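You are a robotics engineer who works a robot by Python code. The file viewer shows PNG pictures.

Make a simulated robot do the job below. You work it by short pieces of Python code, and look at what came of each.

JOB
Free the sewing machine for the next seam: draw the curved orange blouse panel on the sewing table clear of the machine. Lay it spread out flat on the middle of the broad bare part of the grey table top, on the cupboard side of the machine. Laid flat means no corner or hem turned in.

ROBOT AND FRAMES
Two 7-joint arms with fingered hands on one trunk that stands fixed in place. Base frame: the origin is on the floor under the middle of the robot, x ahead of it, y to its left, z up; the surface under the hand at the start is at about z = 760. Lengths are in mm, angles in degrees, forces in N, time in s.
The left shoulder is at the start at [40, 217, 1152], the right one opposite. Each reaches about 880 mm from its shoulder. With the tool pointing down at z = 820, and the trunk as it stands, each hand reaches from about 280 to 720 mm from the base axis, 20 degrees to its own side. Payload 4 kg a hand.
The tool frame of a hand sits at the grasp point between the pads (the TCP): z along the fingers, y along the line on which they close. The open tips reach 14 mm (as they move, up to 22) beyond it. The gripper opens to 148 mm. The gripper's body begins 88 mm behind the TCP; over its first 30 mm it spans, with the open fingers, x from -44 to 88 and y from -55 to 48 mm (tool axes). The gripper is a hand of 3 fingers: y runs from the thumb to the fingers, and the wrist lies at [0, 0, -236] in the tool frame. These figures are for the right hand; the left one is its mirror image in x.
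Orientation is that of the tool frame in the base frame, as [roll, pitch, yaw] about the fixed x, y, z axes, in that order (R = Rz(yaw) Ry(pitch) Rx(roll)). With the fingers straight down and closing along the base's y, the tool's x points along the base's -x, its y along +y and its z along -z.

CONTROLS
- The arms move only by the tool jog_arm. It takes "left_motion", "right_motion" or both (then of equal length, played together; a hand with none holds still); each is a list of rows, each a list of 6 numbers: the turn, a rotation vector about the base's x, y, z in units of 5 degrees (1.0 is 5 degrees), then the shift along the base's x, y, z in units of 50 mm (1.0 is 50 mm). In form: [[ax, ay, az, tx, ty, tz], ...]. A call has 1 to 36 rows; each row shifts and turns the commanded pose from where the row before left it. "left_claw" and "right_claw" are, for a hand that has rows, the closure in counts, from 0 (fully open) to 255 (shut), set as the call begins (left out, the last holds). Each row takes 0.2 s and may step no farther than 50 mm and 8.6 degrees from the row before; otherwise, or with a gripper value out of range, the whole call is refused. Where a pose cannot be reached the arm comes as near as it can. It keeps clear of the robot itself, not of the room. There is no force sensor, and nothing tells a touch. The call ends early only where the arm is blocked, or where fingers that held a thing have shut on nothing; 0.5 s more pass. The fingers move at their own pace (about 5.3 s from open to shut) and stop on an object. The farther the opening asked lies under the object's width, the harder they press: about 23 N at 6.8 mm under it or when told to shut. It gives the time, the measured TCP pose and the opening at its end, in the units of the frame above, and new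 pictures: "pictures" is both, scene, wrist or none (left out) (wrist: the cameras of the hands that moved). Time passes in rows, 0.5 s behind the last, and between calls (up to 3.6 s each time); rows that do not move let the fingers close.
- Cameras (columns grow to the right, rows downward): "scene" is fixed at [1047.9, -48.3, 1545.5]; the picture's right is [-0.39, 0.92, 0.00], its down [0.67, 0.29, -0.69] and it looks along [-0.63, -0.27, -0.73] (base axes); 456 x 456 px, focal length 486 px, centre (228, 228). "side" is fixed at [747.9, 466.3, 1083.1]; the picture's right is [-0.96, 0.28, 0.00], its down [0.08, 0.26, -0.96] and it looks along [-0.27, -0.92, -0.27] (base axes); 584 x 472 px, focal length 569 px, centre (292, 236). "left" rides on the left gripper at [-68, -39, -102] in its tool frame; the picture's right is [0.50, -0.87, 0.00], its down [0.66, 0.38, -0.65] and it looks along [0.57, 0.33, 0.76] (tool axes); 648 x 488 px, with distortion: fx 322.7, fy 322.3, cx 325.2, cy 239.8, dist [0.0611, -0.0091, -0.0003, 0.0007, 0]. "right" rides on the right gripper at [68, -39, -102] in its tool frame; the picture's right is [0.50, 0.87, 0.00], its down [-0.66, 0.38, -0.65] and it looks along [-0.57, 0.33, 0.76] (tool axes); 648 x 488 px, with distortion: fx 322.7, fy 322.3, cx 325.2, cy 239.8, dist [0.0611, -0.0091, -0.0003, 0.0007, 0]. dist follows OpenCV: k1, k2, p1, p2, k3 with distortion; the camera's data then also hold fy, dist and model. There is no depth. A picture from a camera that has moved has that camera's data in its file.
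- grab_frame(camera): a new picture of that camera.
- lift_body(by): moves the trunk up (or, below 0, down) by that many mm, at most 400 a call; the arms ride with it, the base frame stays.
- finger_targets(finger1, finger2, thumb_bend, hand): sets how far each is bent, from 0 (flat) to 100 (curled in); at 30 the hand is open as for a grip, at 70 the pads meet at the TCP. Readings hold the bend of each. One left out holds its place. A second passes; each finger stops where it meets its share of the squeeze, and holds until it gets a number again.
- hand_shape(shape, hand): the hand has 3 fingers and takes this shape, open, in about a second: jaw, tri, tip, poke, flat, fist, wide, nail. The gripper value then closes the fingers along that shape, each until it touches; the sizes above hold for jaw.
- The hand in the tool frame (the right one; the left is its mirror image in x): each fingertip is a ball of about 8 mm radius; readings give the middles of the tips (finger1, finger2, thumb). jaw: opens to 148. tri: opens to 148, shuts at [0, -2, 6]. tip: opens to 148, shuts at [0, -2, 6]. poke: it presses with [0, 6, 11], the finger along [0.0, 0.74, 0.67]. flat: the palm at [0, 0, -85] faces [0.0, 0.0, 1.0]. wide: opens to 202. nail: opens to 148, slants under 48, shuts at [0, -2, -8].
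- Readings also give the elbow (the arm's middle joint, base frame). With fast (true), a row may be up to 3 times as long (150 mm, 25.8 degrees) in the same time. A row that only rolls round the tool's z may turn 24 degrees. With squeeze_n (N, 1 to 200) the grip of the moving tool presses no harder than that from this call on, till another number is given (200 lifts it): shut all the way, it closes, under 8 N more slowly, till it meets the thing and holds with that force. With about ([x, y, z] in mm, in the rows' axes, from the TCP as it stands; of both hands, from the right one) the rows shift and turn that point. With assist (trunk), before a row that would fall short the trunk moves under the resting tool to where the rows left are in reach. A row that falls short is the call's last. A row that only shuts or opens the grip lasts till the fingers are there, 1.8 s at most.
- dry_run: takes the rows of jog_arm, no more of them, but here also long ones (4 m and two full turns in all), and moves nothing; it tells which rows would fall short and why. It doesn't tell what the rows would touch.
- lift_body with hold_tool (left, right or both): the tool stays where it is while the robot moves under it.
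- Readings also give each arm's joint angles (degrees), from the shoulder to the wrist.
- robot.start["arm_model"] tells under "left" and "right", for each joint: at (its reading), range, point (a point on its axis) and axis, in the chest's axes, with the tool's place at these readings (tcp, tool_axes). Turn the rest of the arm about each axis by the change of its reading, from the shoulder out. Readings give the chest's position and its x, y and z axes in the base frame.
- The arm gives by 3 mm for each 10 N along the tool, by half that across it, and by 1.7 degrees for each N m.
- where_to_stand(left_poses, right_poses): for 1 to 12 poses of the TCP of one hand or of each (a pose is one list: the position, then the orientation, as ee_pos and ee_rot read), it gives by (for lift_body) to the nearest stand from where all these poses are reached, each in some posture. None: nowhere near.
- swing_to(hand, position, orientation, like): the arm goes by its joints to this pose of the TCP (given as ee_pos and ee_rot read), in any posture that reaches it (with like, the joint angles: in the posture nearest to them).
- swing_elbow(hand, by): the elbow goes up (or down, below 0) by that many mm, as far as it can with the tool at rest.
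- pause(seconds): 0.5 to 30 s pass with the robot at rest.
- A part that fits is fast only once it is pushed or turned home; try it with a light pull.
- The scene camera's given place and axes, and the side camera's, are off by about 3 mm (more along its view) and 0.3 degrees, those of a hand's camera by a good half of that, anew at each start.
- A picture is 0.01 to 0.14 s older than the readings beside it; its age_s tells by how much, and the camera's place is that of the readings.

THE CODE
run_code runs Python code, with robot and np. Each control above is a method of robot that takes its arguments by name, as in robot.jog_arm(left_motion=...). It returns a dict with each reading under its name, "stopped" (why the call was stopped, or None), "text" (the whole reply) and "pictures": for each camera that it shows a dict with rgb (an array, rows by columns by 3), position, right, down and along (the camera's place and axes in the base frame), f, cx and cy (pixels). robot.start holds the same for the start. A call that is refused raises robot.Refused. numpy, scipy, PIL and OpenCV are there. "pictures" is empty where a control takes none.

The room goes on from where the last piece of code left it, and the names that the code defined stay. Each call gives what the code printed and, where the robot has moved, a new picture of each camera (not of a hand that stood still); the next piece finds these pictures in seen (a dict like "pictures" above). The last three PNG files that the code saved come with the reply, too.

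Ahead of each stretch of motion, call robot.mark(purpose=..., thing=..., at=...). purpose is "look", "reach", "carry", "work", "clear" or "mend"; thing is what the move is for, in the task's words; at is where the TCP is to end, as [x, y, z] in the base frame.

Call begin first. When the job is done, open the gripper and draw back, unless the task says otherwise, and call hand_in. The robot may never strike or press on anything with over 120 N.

Request:
begin()

```text
The code runs in /workdir/runs/start0.
time: 0.0
left_ee_pos: [524.1, -34.4, 1084.4]
left_ee_rot: [179.9, -0.1, -179.9]
left_width: 148.1
left_shape: jaw
left_bend: [30.0, 30.0, 30.0]
left_fingertips: [[-70.4, 41.4, 5.8], [70.7, 40.3, 6.0], [0.2, -82.2, 5.3]]
left_joint angles: [111.7, 3.5, -93.8, 69.1, -108.3, 117.3, -63.4]
left_elbow: [380.7, 208.9, 1285.9]
right_ee_pos: [308.0, -443.7, 1057.2]
right_ee_rot: [180.0, 0.0, -179.9]
right_width: 148.1
right_shape: jaw
right_bend: [30.0, 30.0, 30.0]
right_fingertips: [[71.0, 40.8, 6.6], [-71.0, 40.9, 5.8], [0.2, -81.8, 6.1]]
right_joint angles: [9.1, 112.3, 1.3, 121.4, -99.2, 105.9, 85.8]
right_elbow: [48.4, -554.4, 1295.4]
trunk travel left (down, up): [-323.0, 183.0]
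chest position: [4.4, -1.6, 1151.3]
chest axes: [[1.0, 0.0002, -0.0037], [-0.0002, 1.0, 0.0022], [0.0037, -0.0022, 1.0]]
at 0 s; pictures: scene, right, left, side
```

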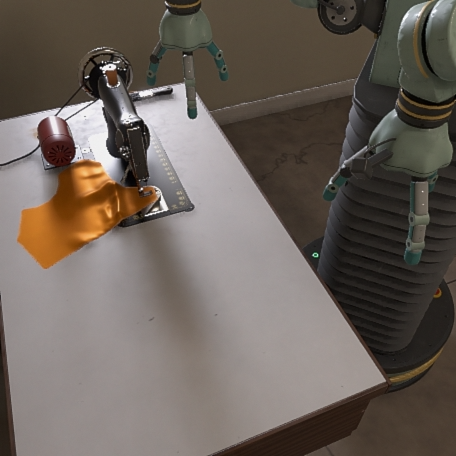

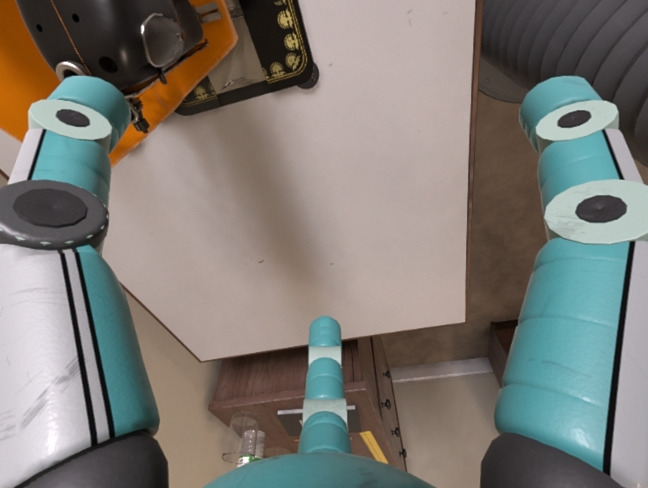

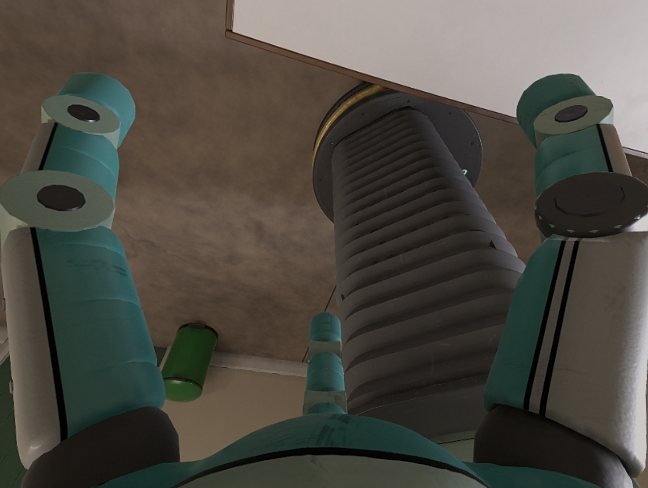

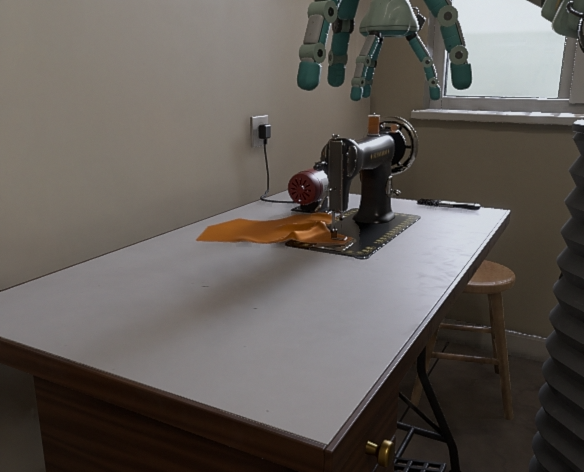

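```python
import cv2, pickle
from PIL import Image
P=robot.start['pictures']
for k,v in P.items():
    print(k,{a:(b if a!='rgb' else b.shape) for a,b in v.items()})
print(robot.start.keys())
print(robot.start['arm_model'])
def crop(p,x0,y0,x1,y1,s,name,grid=20):
    im=p['rgb'][y0:y1,x0:x1]
    im=cv2.resize(np.ascontiguousarray(im),None,fx=s,fy=s,interpolation=cv2.INTER_CUBIC)
    if grid:
        for x in range((x0//grid+1)*grid,x1,grid):
            X=int((x-x0+0.5)*s); cv2.line(im,(X,0),(X,8),(255,255,0),1); cv2.putText(im,str(x),(X-12,20),0,0.4,(255,255,0),1)
        for y in range((y0//grid+1)*grid,y1,grid):
            Y=int((y-y0+0.5)*s); cv2.line(im,(0,Y),(8,Y),(255,255,0),1); cv2.putText(im,str(y),(10,Y+4),0,0.4,(255,255,0),1)
    Image.fromarray(im).save(name)
crop(P['scene'],0,110,220,290,5,'a.png')
crop(P['side'],180,100,440,280,4,'b.png')
crop(P['right'],0,0,330,200,3,'c.png')
```

```text
scene {'position': array([1047.9,  -48.3, 1545.5]), 'right': array([-0.394 ,  0.9191,  0.    ]), 'down': array([ 0.667 ,  0.2859, -0.688 ]), 'along': array([-0.6324, -0.2711, -0.7257]), 'f': 486.4, 'cx': 228.0, 'cy': 228.0, 'age_s': 0.051, 'rgb': (456, 456, 3)}
right {'position': array([ 238.9, -483.3, 1159.6]), 'right': array([-0.5012,  0.8653,  0.0017]), 'down': array([0.6555, 0.3783, 0.6536]), 'along': array([ 0.5649,  0.3288, -0.7569]), 'f': 322.7, 'cx': 325.2, 'cy': 239.8, 'fy': 322.3, 'dist': array([ 0.0611, -0.0091, -0.0003,  0.0007,  0.    ]), 'model': 'radial', 'age_s': 0.023, 'rgb': (488, 648, 3)}
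left {'position': array([ 591.4,  -72.4, 1186.1]), 'right': array([-4.978e-01, -8.673e-01,  3.000e-04]), 'down': array([-0.6562,  0.3769,  0.6537]), 'along': array([-0.5671,  0.3252, -0.7568]), 'f': 322.7, 'cx': 325.2, 'cy': 239.8, 'fy': 322.3, 'dist': array([ 0.0611, -0.0091, -0.0003,  0.0007,  0.    ]), 'model': 'radial', 'age_s': 0.049, 'rgb': (488, 648, 3)}
side {'position': array([ 747.9,  466.3, 1083.1]), 'right': array([-0.9589,  0.2837,  0.    ]), 'down': array([ 0.0772,  0.2608, -0.9623]), 'along': array([-0.273 , -0.9228, -0.2719]), 'f': 569.4, 'cx': 292.0, 'cy': 236.0, 'age_s': 0.024, 'rgb': (472, 584, 3)}
dict_keys(['stopped', 'text', 'time', 'left_ee_pos', 'left_ee_rot', 'left_width', 'left_shape', 'left_bend', 'left_fingertips', 'left_joint angles', 'left_elbow', 'right_ee_pos', 'right_ee_rot', 'right_width', 'right_shape', 'right_bend', 'right_fingertips', 'right_joint angles', 'right_elbow', 'trunk travel left (down, up)', 'chest position', 'chest axes', 'pictures', 'arm_model'])
{'left': {'at': [111.71, 3.54, -93.77, 69.07, -108.34, 117.26, -63.44], 'range': [[-66.0, 170.0], [-23.0, 147.0], [-147.0, 147.0], [2.0, 144.0], [-164.0, 164.0], [-164.0, 164.0], [-172.0, 172.0]], 'point': [[35.8, 148.9, 0.6], [35.8, 219.1, 0.5], [137.2, 225.9, 41.3], [376.4, 212.0, 135.4], [437.7, 143.7, 155.1], [514.6, -27.8, 173.9], [515.0, -28.0, 118.9]], 'axis': [[0.0, -1.0, 0.0022], [-0.3733, 0.002, 0.9277], [-0.9259, -0.0626, -0.3724], [0.3687, 0.0637, -0.9274], [-0.4072, 0.9079, -0.0996], [0.3827, 0.7773, 0.4993], [-0.0062, 0.0041, 1.0]], 'slides': [False, False, False, False, False, False, False], 'tcp': [516.1, -28.7, -61.7], 'tool_axes': [[-1.0, -0.0019, -0.0061], [-0.0019, 1.0, -0.0041], [0.0062, -0.0041, -1.0]]}, 'right': {'at': [9.11, 112.34, 1.33, 121.45, -99.17, 105.89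, 85.81], 'range': [[-66.0, 170.0], [-23.0, 147.0], [-147.0, 147.0], [2.0, 144.0], [-164.0, 164.0], [-164.0, 164.0], [-172.0, 172.0]], 'point': [[35.8, -143.9, 1.3], [35.8, -214.1, 1.4], [29.0, -315.3, 42.7], [42.8, -551.3, 144.7], [134.1, -531.3, 153.6], [298.6, -438.8, 145.9], [298.9, -438.9, 90.9]], 'axis': [[0.0, -1.0, 0.0022], [-0.9868, -0.0003, -0.1619], [-0.0616, -0.9241, 0.3771], [-0.1727, 0.382, 0.9079], [0.8708, 0.49, -0.0406], [0.0658, 0.8622, -0.5023], [0.0065, -0.0029, -1.0]], 'slides': [False, False, False, False, False, False, False], 'tcp': [300.1, -439.4, -89.7], 'tool_axes': [[-1.0, -0.0008, -0.0065], [-0.0007, 1.0, -0.0029], [0.0065, -0.0029, -1.0]]}}
at 0 s; pictures: a.png, b.png, c.png
```

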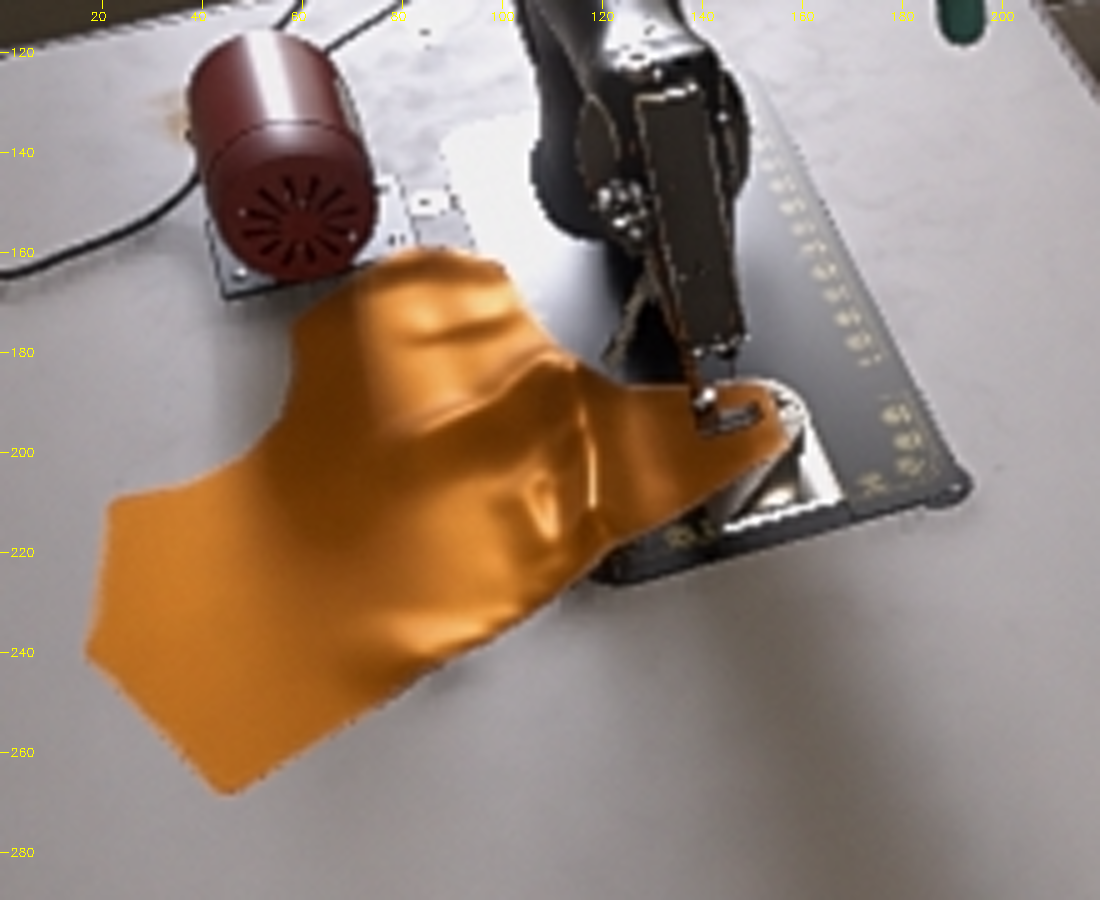

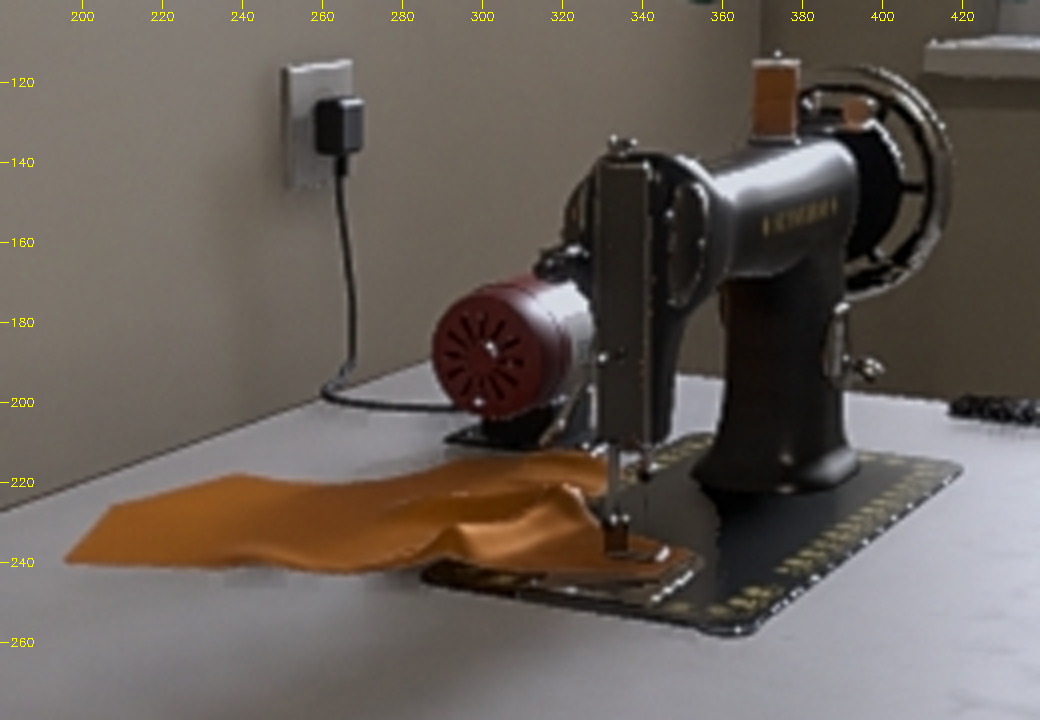

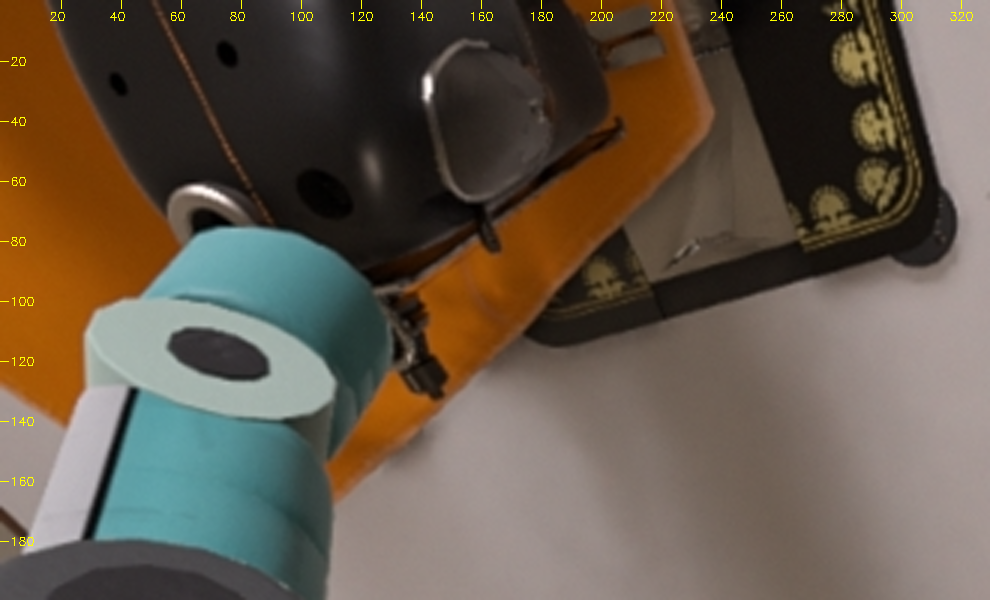

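```python
def ray(p,u,v):
    if 'dist' in p:
        K=np.array([[p['f'],0,p['cx']],[0,p['fy'],p['cy']],[0,0,1]])
        x,y=cv2.undistortPoints(np.array([[[u,v]]],float),K,np.array(p['dist']))[0,0]
    else:
        x=(u-p['cx'])/p['f'];y=(v-p['cy'])/p['f']
    d=p['along']+x*p['right']+y*p['down']
    return np.array(p['position'],float),d/np.linalg.norm(d)
def onz(p,u,v,z):
    o,d=ray(p,u,v); return o+d*(z-o[2])/d[2]
def proj(p,X):
    X=np.asarray(X,float); D=X-p['position']
    zc=D@p['along']; x=D@p['right']/zc; y=D@p['down']/zc
    if 'dist' in p:
        k1,k2,p1,p2,k3=p['dist']; r2=x*x+y*y; r2c=np.minimum(r2,3)
        s=1+k1*r2c+k2*r2c**2
        x,y=x*s+2*p1*x*y+p2*(r2+2*x*x),y*s+p1*(r2+2*y*y)+2*p2*x*y
        u=p['f']*x+p['cx'];v=p['fy']*y+p['cy']
    else:
        u=p['f']*x+p['cx'];v=p['f']*y+p['cy']
    u=np.where(zc>0,u,-1e4)
    return np.stack([u,v],-1)
def tri(*obs):
    A=np.zeros((3,3));b=np.zeros(3);R=[]
    for p,u,v in obs:
        o,d=ray(p,u,v);M=np.eye(3)-np.outer(d,d);A+=M;b+=M@o;R.append((M,o))
    X=np.linalg.solve(A,b)
    return X.round(1),[round(float(np.linalg.norm(M@(X-o))),1) for M,o in R]
def ortho(p,z,name=None,xr=(150,1000),yr=(-900,300),s=1.0,step=50):
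    # picture: up = +x, left = +y
    xs=np.arange(xr[1],xr[0],-1/s);ys=np.arange(yr[1],yr[0],-1/s)
    X,Y=np.meshgrid(xs,ys,indexing='ij')
    uv=proj(p,np.stack([X,Y,np.full_like(X,z)],-1)).astype(np.float32)
    im=cv2.remap(p['rgb'],uv[...,0],uv[...,1],cv2.INTER_CUBIC)
    ov=im.copy()
    for x in range(int(np.ceil(xr[0]/step))*step,xr[1],step):
        r=int((xr[1]-x)*s);cv2.line(ov,(0,r),(im.shape[1],r),(0,255,255),1)
    for y in range(int(np.ceil(yr[0]/step))*step,yr[1],step):
        c=int((yr[1]-y)*s);cv2.line(ov,(c,0),(c,im.shape[0]),(0,255,255),1)
    im=cv2.addWeighted(im,0.8,ov,0.2,0)
    for x in range(int(np.ceil(xr[0]/step))*step,xr[1],step):
        r=int((xr[1]-x)*s);cv2.putText(im,str(x),(2,r-2),0,0.4,(255,255,0),1)
    for y in range(int(np.ceil(yr[0]/step))*step,yr[1],step):
        c=int((yr[1]-y)*s);cv2.putText(im,str(y),(c+2,12),0,0.4,(255,255,0),1)
    if name: Image.fromarray(im).save(name)
    return im
S,D,Rr,L=P['scene'],P['side'],P['right'],P['left']
print(tri((S,45,268.5),(D,195.5,240)))
print(tri((S,16.5,240),(D,207,226)))
print(tri((S,21.5,209.5),(D,238,218)))
print(tri((S,387,381),(D,326,447),(Rr,466,322)))
print(tri((S,193,207),(D,361,258),(Rr,314,85)))
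ortho(S,760,'a.png');ortho(D,760,'b.png');ortho(Rr,760,'c.png')
```

```text
(array([ 621.9, -638.6,  765.8]), [0.7, 0.7])
(array([ 582.8, -744.6,  765.5]), [1.6, 1.6])
(array([ 503.2, -796.7,  765.7]), [1.7, 1.7])
(array([589.1,  51.7, 760.3]), [0.9, 4.0, 3.7])
(array([ 342.6, -440.2,  764.8]), [3.5, 6.3, 3.4])
at 0 s; pictures: a.png, b.png, c.png
```

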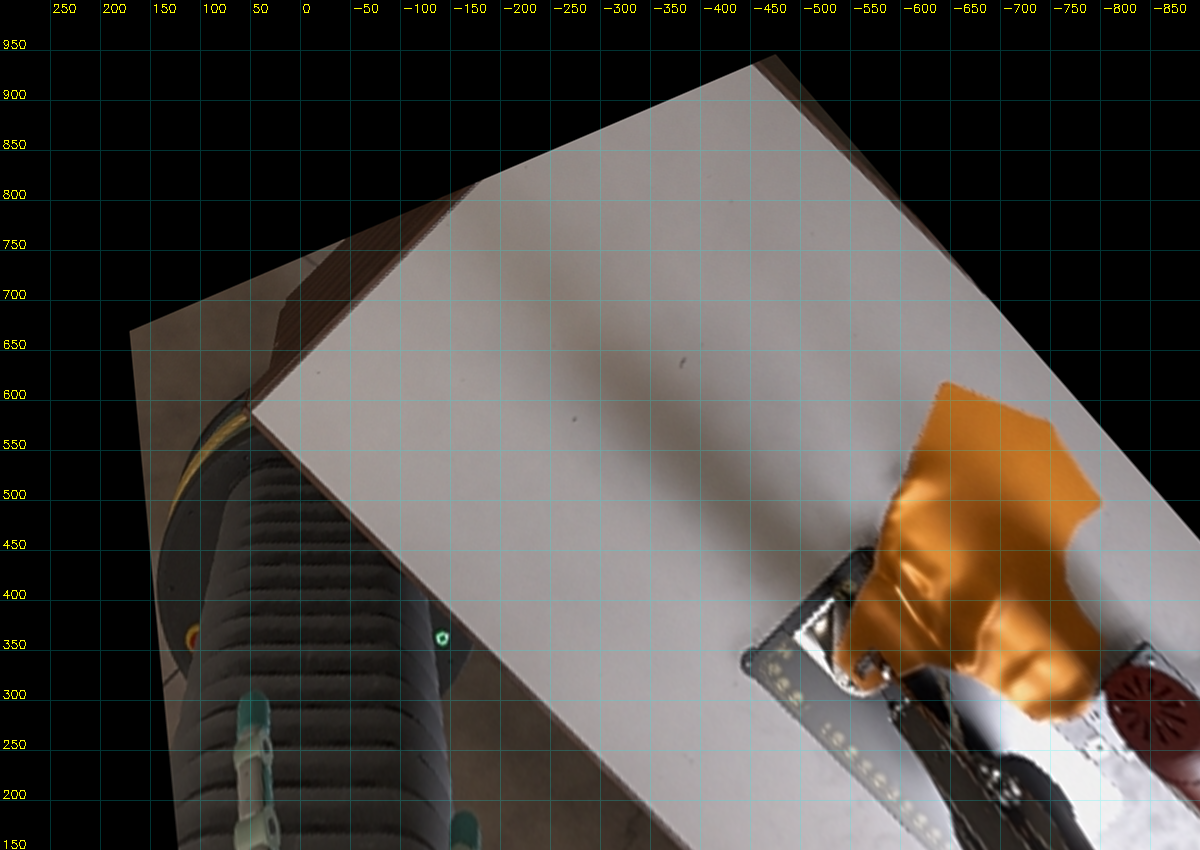

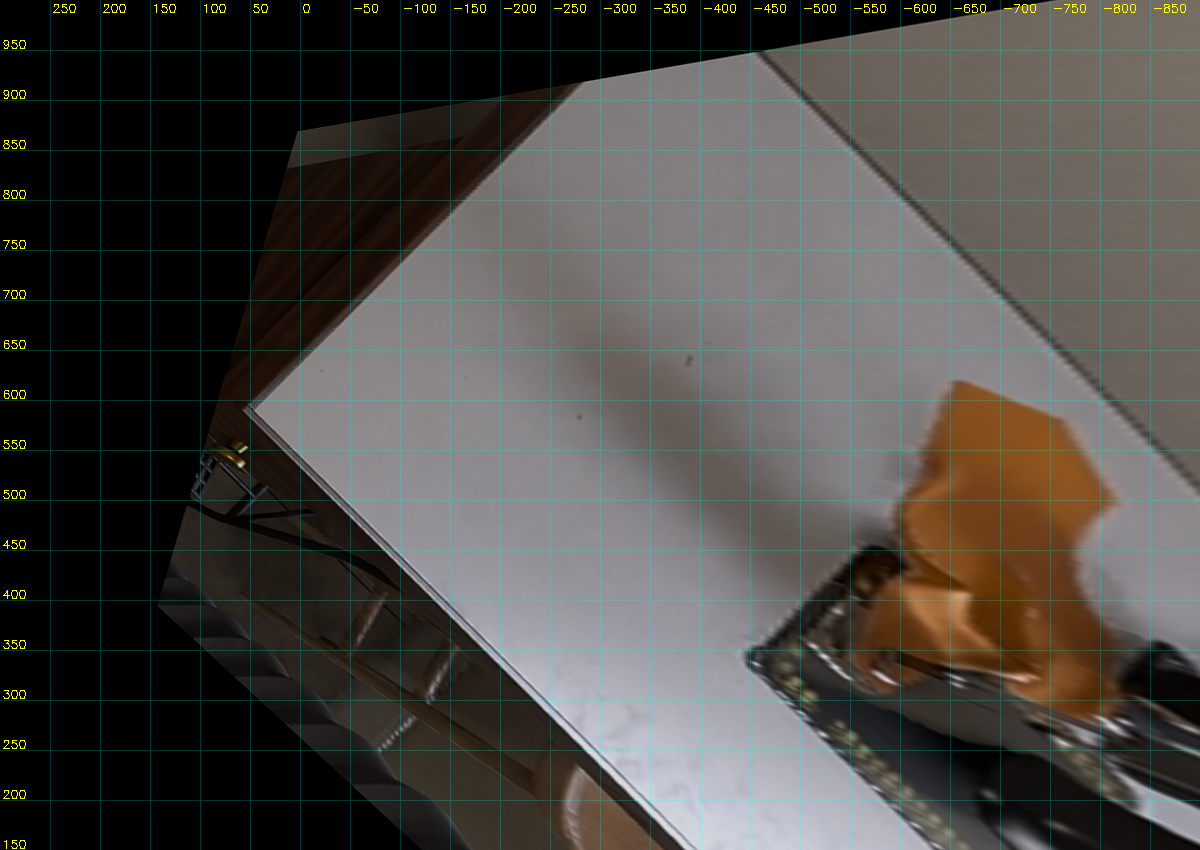

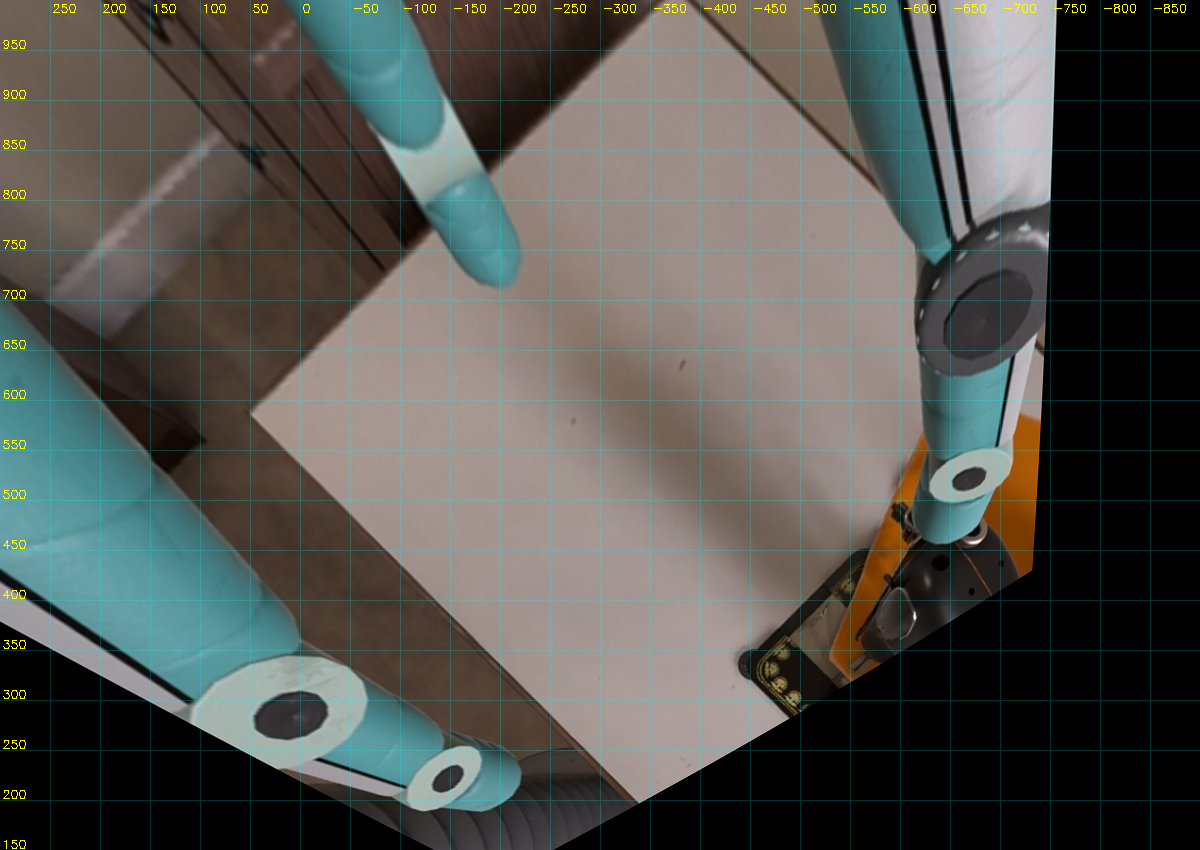

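```python
def avg(cam,n=8):
    ims=[]
    for i in range(n):
        r=robot.grab_frame(camera=cam); p=r['pictures'][cam]; ims.append(p['rgb'].astype(float))
    p=dict(p); p['rgb']=np.clip(np.mean(ims,0),0,255).astype(np.uint8); return p
S=avg('scene');D=avg('side');Rr=avg('right')
def gam(p,g=0.6):
    q=dict(p);q['rgb']=(255*(p['rgb']/255.)**g).astype(np.uint8);return q
crop(gam(S),100,150,180,230,12,'a.png',10)
crop(gam(D),290,185,370,260,12,'b.png',10)
crop(gam(Rr),160,0,270,70,10,'c.png',10)
```

```text
at 0 s; pictures: a.png, b.png, c.png
```

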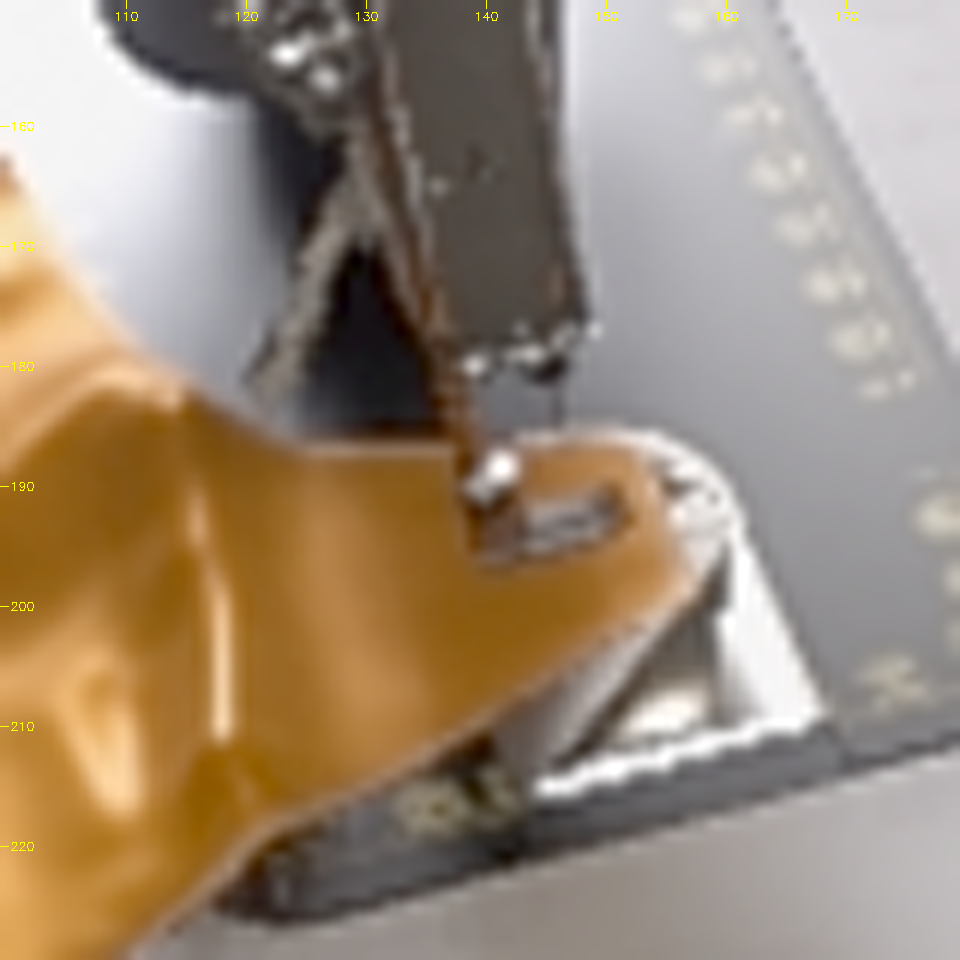

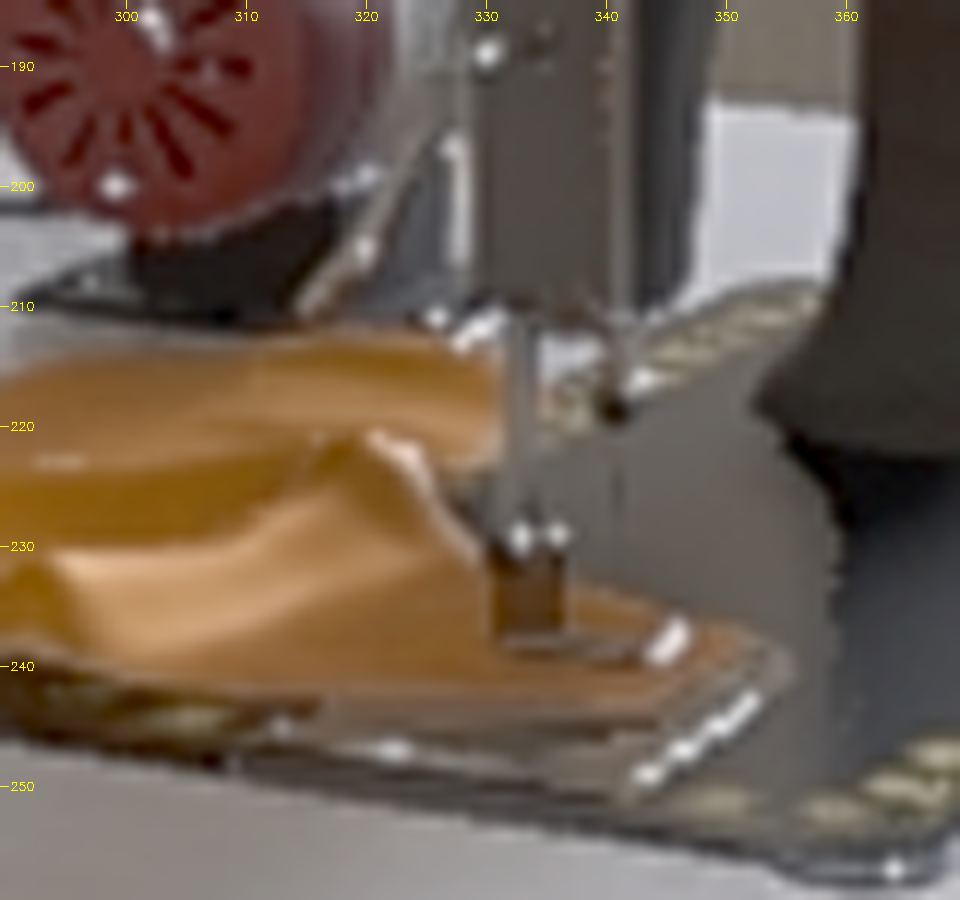

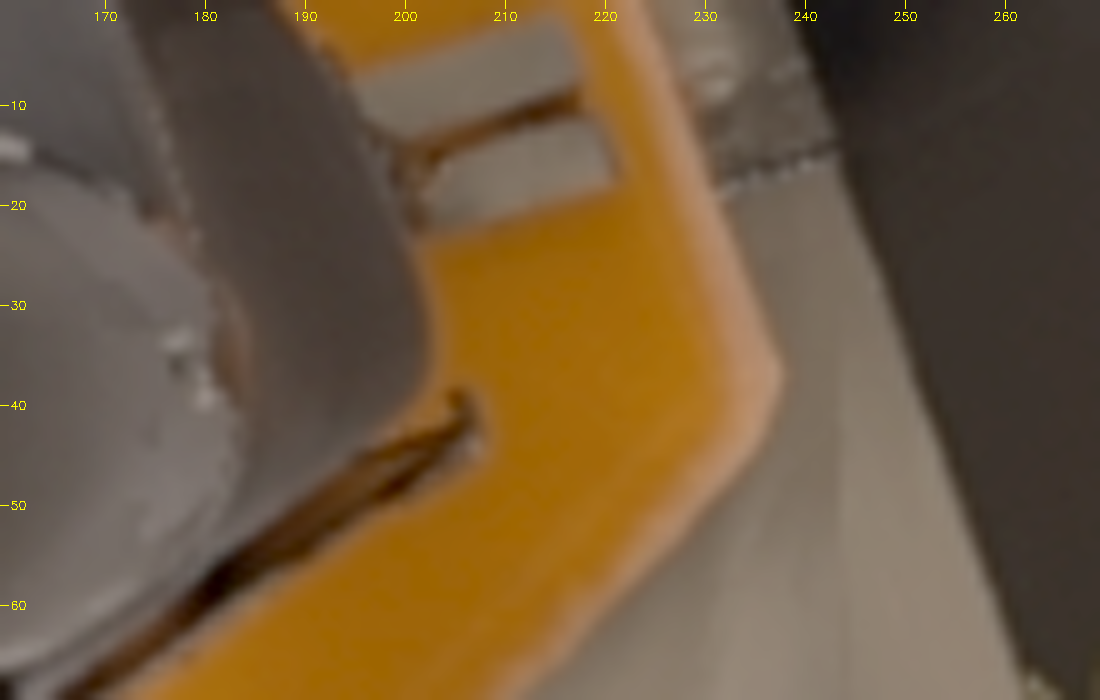

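```python
print('toe near',tri((S,152,193.5),(D,344.5,239),(Rr,221.5,18)))
print('toe near S,R',tri((S,152,193.5),(Rr,221.5,18)))
print('toe far S,R',tri((S,150.5,189.5),(Rr,216,1)))
print('heel',tri((S,139.5,197),(D,330.5,238.5)))
print('cloth corner',tri((S,157,197.5),(D,344,244),(Rr,237.5,39)), tri((S,157,197.5),(Rr,237.5,39)))
print('cloth corner2',tri((S,152.5,186.5),(D,353,237.5)))
print('slide plate corner',tri((S,168,209.5),(D,342,250.5),(Rr,266,80)),tri((S,168,209.5),(Rr,266,80)))
print('lever tip',tri((S,121.5,182),(D,315,210.5)))
print('lever top',tri((S,129,164),(D,327,194)))
print('needle clamp',tri((S,145,180),(D,340.5,218.5)))
print('ridge1 top',tri((S,114,183),(D,321,221)))
print('ridge1 near',tri((S,118,211),(D,295,231)))
print('faceplate top',tri((S,127,129),(D,329,140)),tri((S,139,127),(D,341,141)))
print('faceplate bottom',tri((S,137,180),(D,329,211)),tri((S,148,177),(D,341,211)))
print('specks',tri((S,151,319),(D,205,286),(Rr,261,261.5)),tri((S,216,315),(D,254,308),(Rr,332,264)))
ortho(gam(S,0.8),765,'a.png',xr=(230,680),yr=(-880,-430),s=2.2)
crop(gam(D,0.8),190,200,360,260,7,'b.png',10)
crop(gam(S,0.8),0,30,230,280,4,'c.png',20)
```

```text
toe near (array([ 335.6, -548.9,  767. ]), [1.0, 3.2, 3.7])
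toe near S,R (array([ 333.7, -549.1,  763.7]), [1.6, 1.6])
toe far S,R (array([ 323.5, -558.1,  764.6]), [2.2, 2.2])
heel (array([ 359.9, -569.6,  766.6]), [0.8, 0.8])
cloth corner (array([ 343.8, -530.4,  764.7]), [1.8, 2.8, 3.3]) (array([ 342.3, -530. ,  765. ]), [2.2, 2.2])
cloth corner2 (array([ 315.8, -559.2,  767.7]), [0.3, 0.3])
slide plate corner (array([ 365.2, -489.7,  763.5]), [1.6, 2.1, 3.2]) (array([ 364.2, -489.7,  761. ]), [2.0, 2.0])
lever tip (array([ 383.6, -594.6,  821.6]), [2.5, 2.5])
lever top (array([ 361. , -583.5,  857.7]), [4.4, 4.4])
needle clamp (array([ 343.7, -558.1,  809.9]), [1.0, 1.0])
ridge1 top (array([ 357.5, -636.8,  785.9]), [0.0, 0.0])
ridge1 near (array([ 433. , -578.6,  784.8]), [0.5, 0.5])
faceplate top (array([ 368.8, -563.7,  964.7]), [1.0, 1.0]) (array([ 351.6, -545.6,  963.9]), [0.7, 0.7])
faceplate bottom (array([ 366. , -563.7,  825.5]), [1.2, 1.2]) (array([ 348.8, -544.5,  828.2]), [0.4, 0.4])
specks (array([ 638.6, -381.8,  760.6]), [0.3, 2.5, 2.6]) (array([ 582.8, -272.4,  761.1]), [0.2, 3.5, 3.5])
at 0 s; pictures: a.png, b.png, c.png
```

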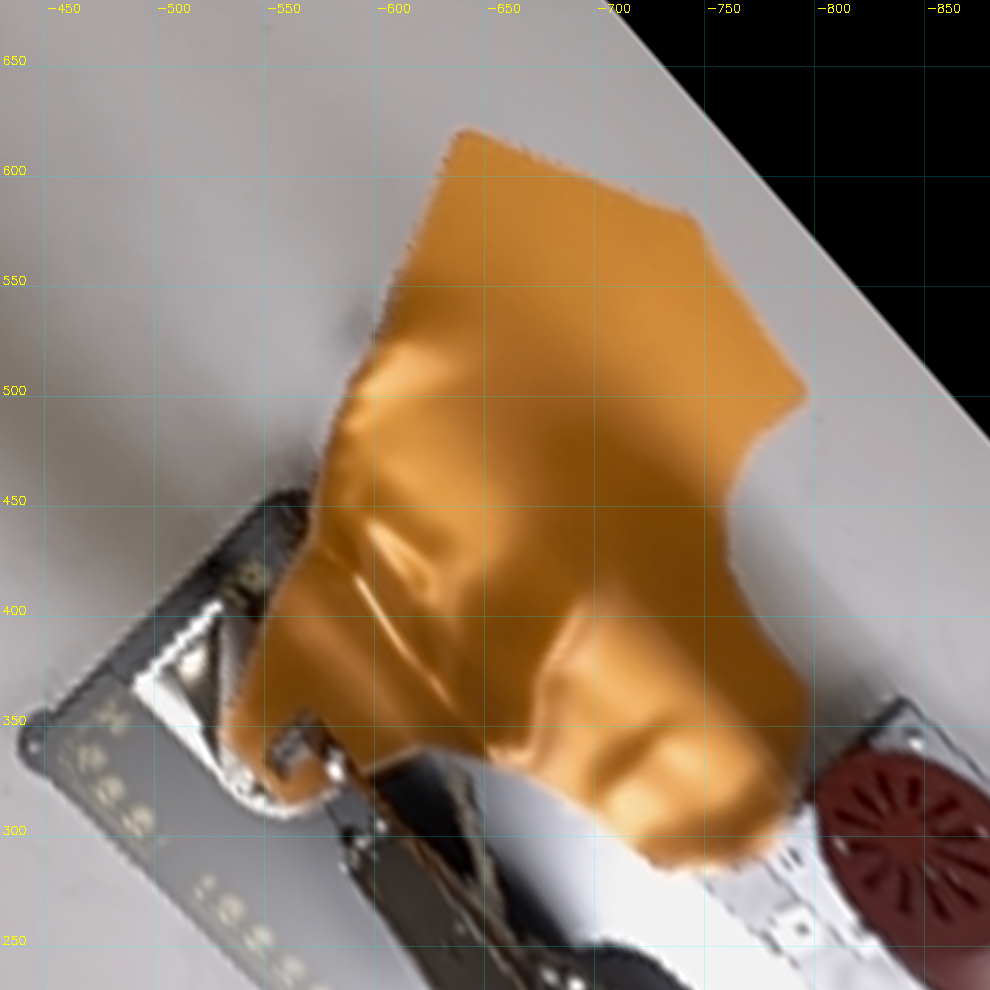

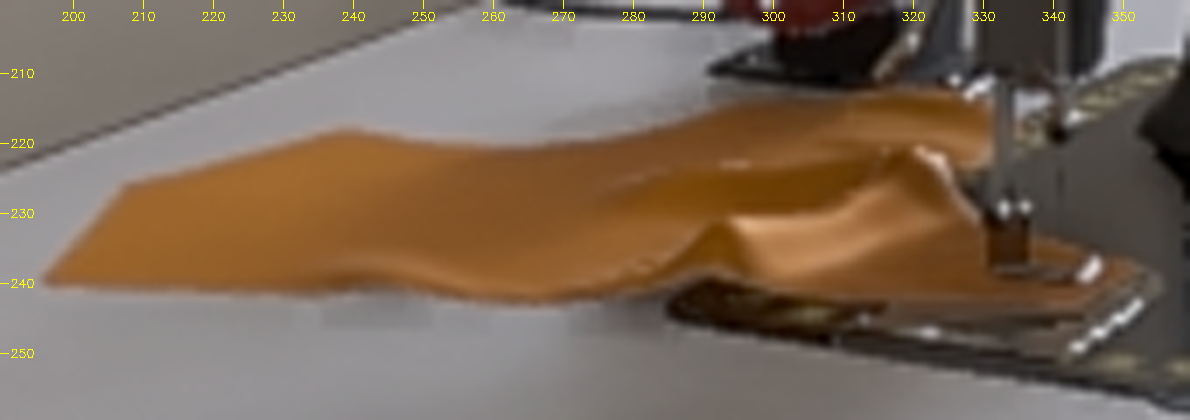

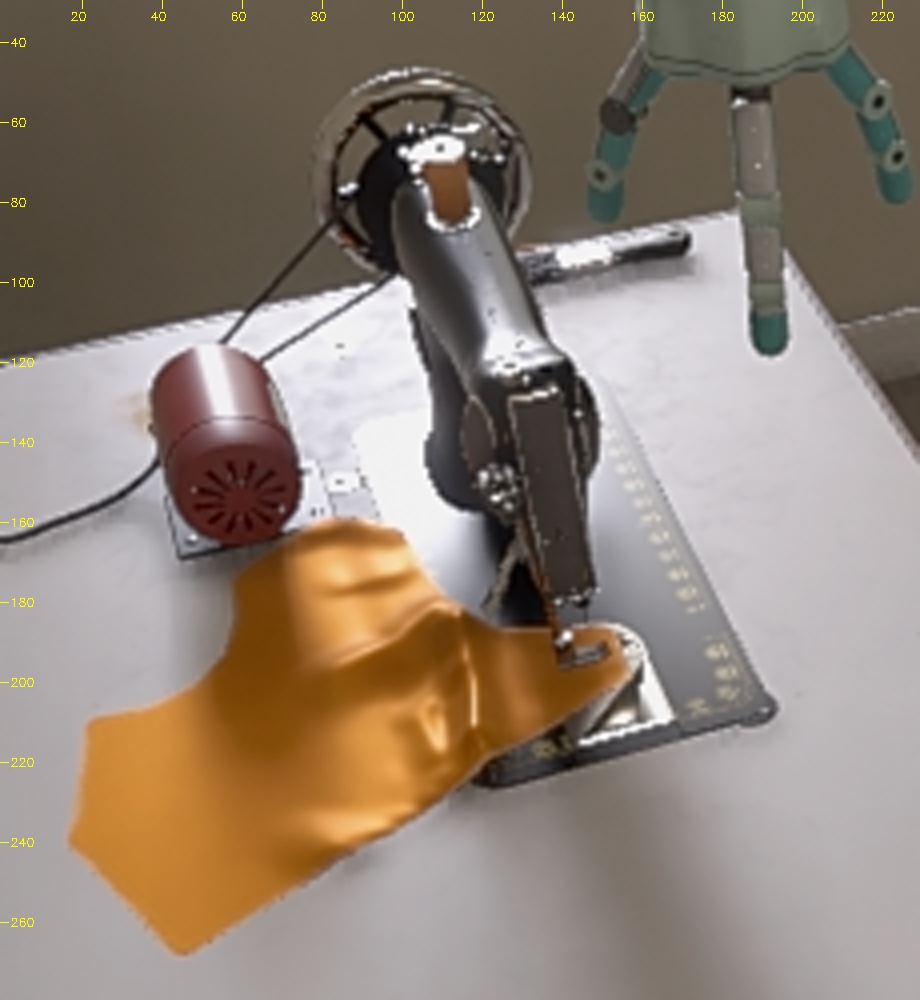

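```python
from scipy.spatial.transform import Rotation as Ro
from scipy.interpolate import CubicSpline, PchipInterpolator
print('top screw',tri((S,127,120),(D,334,134),(Rr,144,128)))
print('knob',tri((S,119.5,149),(D,314,166)))
print('spool',tri((S,109,66),(D,373.5,113)))
print('motor face',tri((S,59.5,154),(D,299,188)))
A_=onz(Rr,466,322,760);B_=onz(Rr,202,361,760);C_=onz(S,184,83,760);print(A_,B_,C_,onz(S,387,381,760))
print('bed',onz(S,121,226,761),onz(S,185,210,761))
def mask(p):
    h=cv2.cvtColor(p['rgb'],cv2.COLOR_RGB2HSV)
    m=((h[...,0]>6)&(h[...,0]<24)&(h[...,1]>120)&(h[...,2]>50)).astype(np.uint8)
    m=cv2.morphologyEx(m,cv2.MORPH_OPEN,np.ones((3,3),np.uint8))
    cs,_=cv2.findContours(m,cv2.RETR_EXTERNAL,cv2.CHAIN_APPROX_NONE)
    return cs
def outline(p,uv,z=765):
    cs=[c for c in mask(p) if cv2.pointPolygonTest(c,uv,False)>=0]
    c=cs[0][:,0]; pts=np.array([onz(p,u,v,z)[:2] for u,v in c],np.float32)
    M=cv2.moments(pts); return pts,M['m00'],(M['m10']/M['m00'],M['m01']/M['m00'])
o0=outline(S,(70,210),768);print(o0[1:])
def Rm(rpy): return Ro.from_euler('xyz',rpy,degrees=True)
def rows_from(ps,Rs):
    return [list((Rs[i+1]*Rs[i].inv()).as_rotvec(degrees=True)/5)+list((ps[i+1]-ps[i])/50) for i in range(len(ps)-1)]
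def path(way,rv,n,ease=True):
    way=np.array(way,float);rv=np.array(rv,float)
    d=np.r_[0,np.cumsum(np.linalg.norm(np.diff(way,axis=0),axis=1))];d/=d[-1]
    t=np.linspace(0,1,n+1)
    if ease: t=0.35*t+0.65*(3*t**2-2*t**3)
    ps=PchipInterpolator(d,way)(t); r=PchipInterpolator(d,rv)(t)
    return [[float(x) for x in r_] for r_ in rows_from(ps,[Ro.from_rotvec(x,degrees=True) for x in r])]
p0=np.array(robot.start['right_ee_pos'])
rows=path([p0,[440,-500,1030],[500,-600,900],[497,-625,778]],[[0,0,0],[0,0,-65],[0,0,-111],[0,0,-111]],26)
r=robot.dry_run(right_motion=rows);print(r)
r=robot.dry_run(right_motion=rows+[[0,0,0,3.3,6.7,0]]);print(r)
```

```text
top screw (array([ 362.7, -549.2,  977.8]), [15.0, 2.6, 15.5])
knob (array([ 388.5, -580.8,  916.8]), [6.3, 6.3])
spool (array([ 220.6, -693.3, 1003.9]), [0.2, 0.2])
motor face (array([ 363. , -774.9,  832.1]), [1.0, 1.0])
[586.1096776   53.88483346 760.        ] [1011.15797036 -372.0921173   760.        ] [-152.52226355 -711.38873346  760.        ] [588.17450635  51.14911476 760.        ]
bed [ 452.67075286 -563.21313373  761.        ] [ 350.771815   -454.90493212  761.        ]
(54262.17890609242, (446.26347428918706, -674.7343868148847))
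{'stopped': None, 'text': 'right hand would fall short: row 20, 21, 22, 23, 24, 25, 26 (row 20: joint 1 at its end (1 is at the shoulder); short by 10.0 mm and 0.0 degrees; another posture of the arm reaches the last pose; with assist the robot looks for a place from which the rows are in reach)\nright fingertips at the last pose, as now bent (base frame): [[559.0, -573.0, 773.0], [508.0, -705.0, 773.0], [419.0, -595.0, 773.0]]', 'right hand would fall short': 'row 20, 21, 22, 23, 24, 25, 26 (row 20: joint 1 at its end (1 is at the shoulder); short by 10.0 mm and 0.0 degrees; another posture of the arm reaches the last pose; with assist the robot looks for a place from which the rows are in reach)', 'right fingertips at the last pose, as now bent (base frame)': [[559.0, -573.0, 773.0], [508.0, -705.0, 773.0], [419.0, -595.0, 773.0]], 'pictures': {}}
{'stopped': None, 'text': 'right hand would fall short: row 20, 21, 22, 23, 24, 25, 26, 27 (row 20: joint 1 at its end (1 is at the shoulder); short by 10.0 mm and 0.0 degrees; another posture of the arm reaches the last pose; with assist the robot looks for a place from which the rows are in reach)\nright fingertips at the last pose, as now bent (base frame): [[724.0, -238.0, 773.0], [673.0, -370.0, 773.0], [584.0, -260.0, 773.0]]', 'right hand would fall short': 'row 20, 21, 22, 23, 24, 25, 26, 27 (row 20: joint 1 at its end (1 is at the shoulder); short by 10.0 mm and 0.0 degrees; another posture of the arm reaches the last pose; with assist the robot looks for a place from which the rows are in reach)', 'right fingertips at the last pose, as now bent (base frame)': [[724.0, -238.0, 773.0], [673.0, -370.0, 773.0], [584.0, -260.0, 773.0]], 'pictures': {}}
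at 0 s; pictures: scene, side
```

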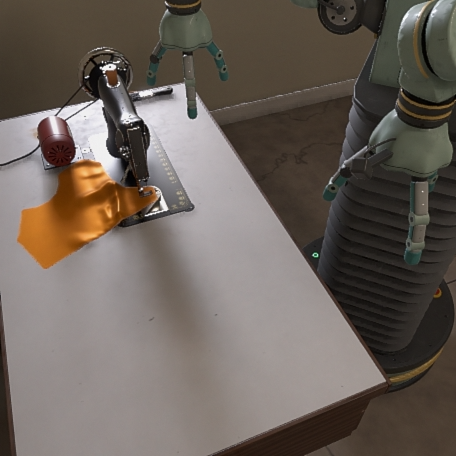

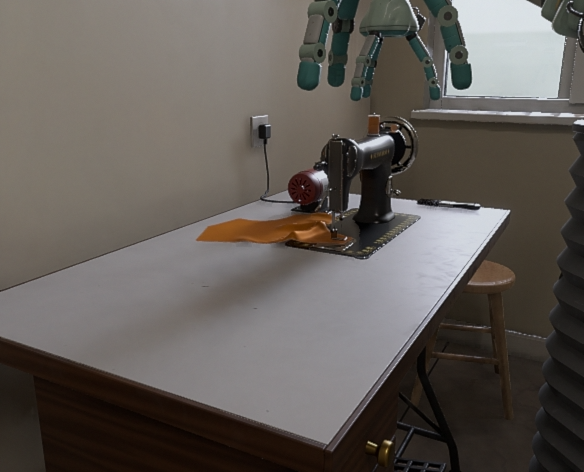

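```python
from scipy.optimize import least_squares
AM=robot.start['arm_model']
CH=np.array(robot.start['chest position']);CA=np.array(robot.start['chest axes']).T
def fk(q,hand='right',dz=0,ch=None):
    m=AM[hand];R=np.eye(3);t=np.zeros(3);pts=[]
    for i in range(7):
        p=np.array(m['point'][i]);a=np.array(m['axis'][i]);a=a/np.linalg.norm(a)
        pts.append(R@p+t)
        th=np.radians(q[i]-m['at'][i]);K=np.array([[0,-a[2],a[1]],[a[2],0,-a[0]],[-a[1],a[0],0]])
        Ri=np.eye(3)+np.sin(th)*K+(1-np.cos(th))*K@K
        t=R@(p-Ri@p)+t;R=R@Ri
    tcp=R@np.array(m['tcp'])+t;Rt=R@np.array(m['tool_axes']).T
    c=(CH if ch is None else np.array(ch))+[0,0,dz]
    return CA@tcp+c,CA@Rt,np.array(pts)@CA.T+c
q0=np.array(robot.start['right_joint angles'])
print(fk(q0))
lo,hi=np.array(AM['right']['range']).T
def ik(p,R,qi,dz=0,hand='right',ez=None):
    def f(q):
        t,Rt,pts=fk(q,hand,dz)
        r=np.r_[t-p,3*Ro.from_matrix(Rt@R.T).as_rotvec(degrees=True),0.002*(q-qi)]
        if ez is not None: r=np.r_[r,0.02*(pts[3][2]-ez)]
        return r
    s=least_squares(f,np.clip(qi,lo+1e-3,hi-1e-3),bounds=(lo,hi),max_nfev=80)
    return s.x,np.linalg.norm(s.fun[:6])
R0=Rm([180,0,180])
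def Rdown(yaw): return Ro.from_euler('z',yaw,degrees=True)*R0
rng=np.random.default_rng(0)
np.set_printoptions(suppress=True,precision=1,linewidth=150)
sols=[]
for i in range(60):
    q,e=ik(np.array([497,-625,778.]),Rdown(-111).as_matrix(),rng.uniform(lo,hi))
    if e<0.5: sols.append(q)
sols.sort(key=lambda q:(q[5]>0,fk(q)[2][3][2]))
for q in sols: print(q,fk(q)[2][3],fk(q)[2][4])
```

```text
(array([ 304.3675912 , -440.97221401, 1059.28828105]), array([[-1.00002496e+00, -1.40703594e-04,  2.57821631e-03],
       [-2.14420357e-04,  1.00000684e+00, -2.77698019e-04],
       [-2.58003051e-03, -2.74226806e-04, -1.00003123e+00]]), array([[  40.23359   , -145.4957    , 1152.15096   ],
       [  40.2479905 , -215.69592   , 1152.09652004],
       [  33.63939874, -317.01717925, 1193.1303637 ],
       [  47.91048285, -553.31307797, 1294.38044357],
       [ 139.25978521, -533.40221152, 1302.97402689],
       [ 303.79150552, -440.99005614, 1294.8952982 ],
       [ 303.87585182, -440.94578688, 1239.89396196]]))
[  53.5   35.4   24.6   37.7   40.9 -122.3   20.9] [ 290.1 -437.4 1001.3] [ 358.9 -499.1  985. ]
[  53.    36.3   21.4   37.7   44.6 -122.3   22.3] [ 286.9 -441.  1001.4] [ 356.  -502.5  985.1]
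[  56.3   31.6   38.5   37.7   24.4 -120.9   14.3] [ 304.1 -422.8 1004.6] [ 372.1 -485.5  988.1]
[  51.6   41.3    4.8   37.7   61.3 -120.3   27.6] [ 272.5 -458.5 1005.9] [ 342.4 -519.   989.3]
[  52.2   46.7  -14.4   37.7   77.2 -115.    30.9] [ 260.2 -476.4 1018.2] [ 330.9 -535.8 1000.9]
[  52.5   47.5  -17.5   37.7   79.5 -114.    31.2] [ 258.7 -479.  1020.7] [ 329.4 -538.2 1003.2]
[  63.5   26.4   63.2   37.7   -8.3 -112.7    0.6] [ 328.4 -402.2 1023.7] [ 394.9 -466.1 1006.1]
[  55.3   51.3  -33.9   37.7   90.4 -108.2   31.8] [ 253.1 -490.1 1035. ] [ 324.1 -548.6 1016.7]
[  58.2   53.4  -45.6   37.7   97.4 -103.9   31.5] [ 251.1 -496.  1045.9] [ 322.3 -554.2 1026.9]
[ 62.9  55.4 -61.2  37.7 106.1 -98.2  30.4] [ 250.7 -501.5 1060.6] [ 321.9 -559.3 1040.7]
[ 71.5  56.9 -85.5  37.7 119.1 -89.7  27.5] [ 254.1 -505.1 1082.9] [ 325.1 -562.8 1061.6]
[  76.9   56.7 -100.2   37.7  127.2  -84.8   25.1] [ 258.4 -504.8 1095.8] [ 329.1 -562.4 1073.7]
[ 83.8  26.9 120.   37.7 -85.2 -82.  -18.1] [ 350.7 -404.2 1103. ] [ 415.8 -468.  1080.5]
[  84.1   55.2 -121.    37.7  139.9  -78.1   20.6] [ 267.1 -500.9 1113.1] [ 337.3 -558.8 1089.9]
[  85.5   54.7 -125.4   37.7  142.9  -76.8   19.4] [ 269.4 -499.5 1116.6] [ 339.5 -557.5 1093.2]
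[  89.6   31.2  140.1   37.7 -112.9  -72.7  -16.5] [ 342.6 -421.3 1126.8] [ 408.1 -484.1 1102.9]
[  91.2   33.   147.    37.7 -122.3  -70.3  -14.9] [ 338.1 -428.3 1132.9] [ 404.  -490.7 1108.6]
[  91.2   33.   147.    37.7 -122.3  -70.3  -14.9] [ 338.1 -428.3 1132.9] [ 404.  -490.7 1108.6]
[ 51.5  41.9   2.9  37.6 161.4 119.9 126.4] [ 271.2 -460.5 1007. ] [ 341.1 -520.9  990.3]
[ 51.5  42.5   0.6  37.6 164.  119.3 127.5] [ 269.5 -462.8 1008.2] [ 339.5 -523.   991.5]
[ 51.5  42.5   0.6  37.6 164.  119.3 127.5] [ 269.5 -462.8 1008.2] [ 339.5 -523.   991.5]
[ 60.2  28.3  52.7  37.6 107.4 116.9 108.1] [ 318.6 -409.9 1013.8] [ 385.7 -473.3  996.8]
[ 61.4  27.6  56.5  37.6 103.9 115.5 107.5] [ 322.2 -406.9 1017.1] [ 389.1 -470.5  999.9]
[  54.3   50.2  -28.7   37.6 -164.   110.   140.6] [ 254.6 -486.9 1030.5] [ 325.6 -545.7 1012.3]
[  54.8   50.7  -31.2   37.6 -161.6  109.2  141.5] [ 253.9 -488.4 1032.7] [ 324.9 -547.1 1014.4]
[ 66.2  25.4  70.9  37.6  91.1 109.  106.5] [ 334.8 -398.2 1032.8] [ 400.9 -462.4 1014.7]
[  56.6   52.3  -39.3   37.6 -153.6  106.2  144.4] [ 252.1 -492.9 1040.1] [ 323.2 -551.4 1021.4]
[ 72.2  24.4  87.4  37.6  77.  100.2 107.4] [ 345.5 -393.9 1055.3] [ 411.  -458.3 1035.8]
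[ 72.2  24.4  87.4  37.6  76.9 100.2 107.4] [ 345.5 -393.9 1055.3] [ 411.  -458.3 1035.8]
[  65.5   56.1  -68.9   37.6 -127.4   95.4  152. ] [ 251.5 -503.1 1067.8] [ 322.6 -560.9 1047.4]
[ 75.7  24.5  97.1  37.6  68.7  94.7 108.8] [ 349.4 -394.4 1069.6] [ 414.6 -458.8 1049.2]
[ 85.2  27.8 124.5  37.6  43.3  79.7 116.5] [ 349.5 -407.7 1108.9] [ 414.6 -471.3 1086.2]
[ 85.3  27.8 124.8  37.6  43.   79.6 116.6] [ 349.4 -407.8 1109.2] [ 414.6 -471.4 1086.4]
[ 86.9  28.9 130.2  37.6  37.4  77.  118.7] [ 347.4 -412.3 1116. ] [ 412.8 -475.6 1092.8]
[  90.1   52.  -142.4   37.6  -64.2   72.   154.3] [ 279.9 -492.  1128.7] [ 349.3 -550.5 1104.7]
[ 91.1  33.  147.   37.6  18.8  70.3 126.3] [ 338.  -428.5 1132.8] [ 403.9 -490.8 1108.5]
[ 91.1  33.  147.   37.6  18.8  70.3 126.3] [ 338.  -428.5 1132.8] [ 403.9 -490.8 1108.5]
at 0 s; pictures: none, as the robot has not moved
```

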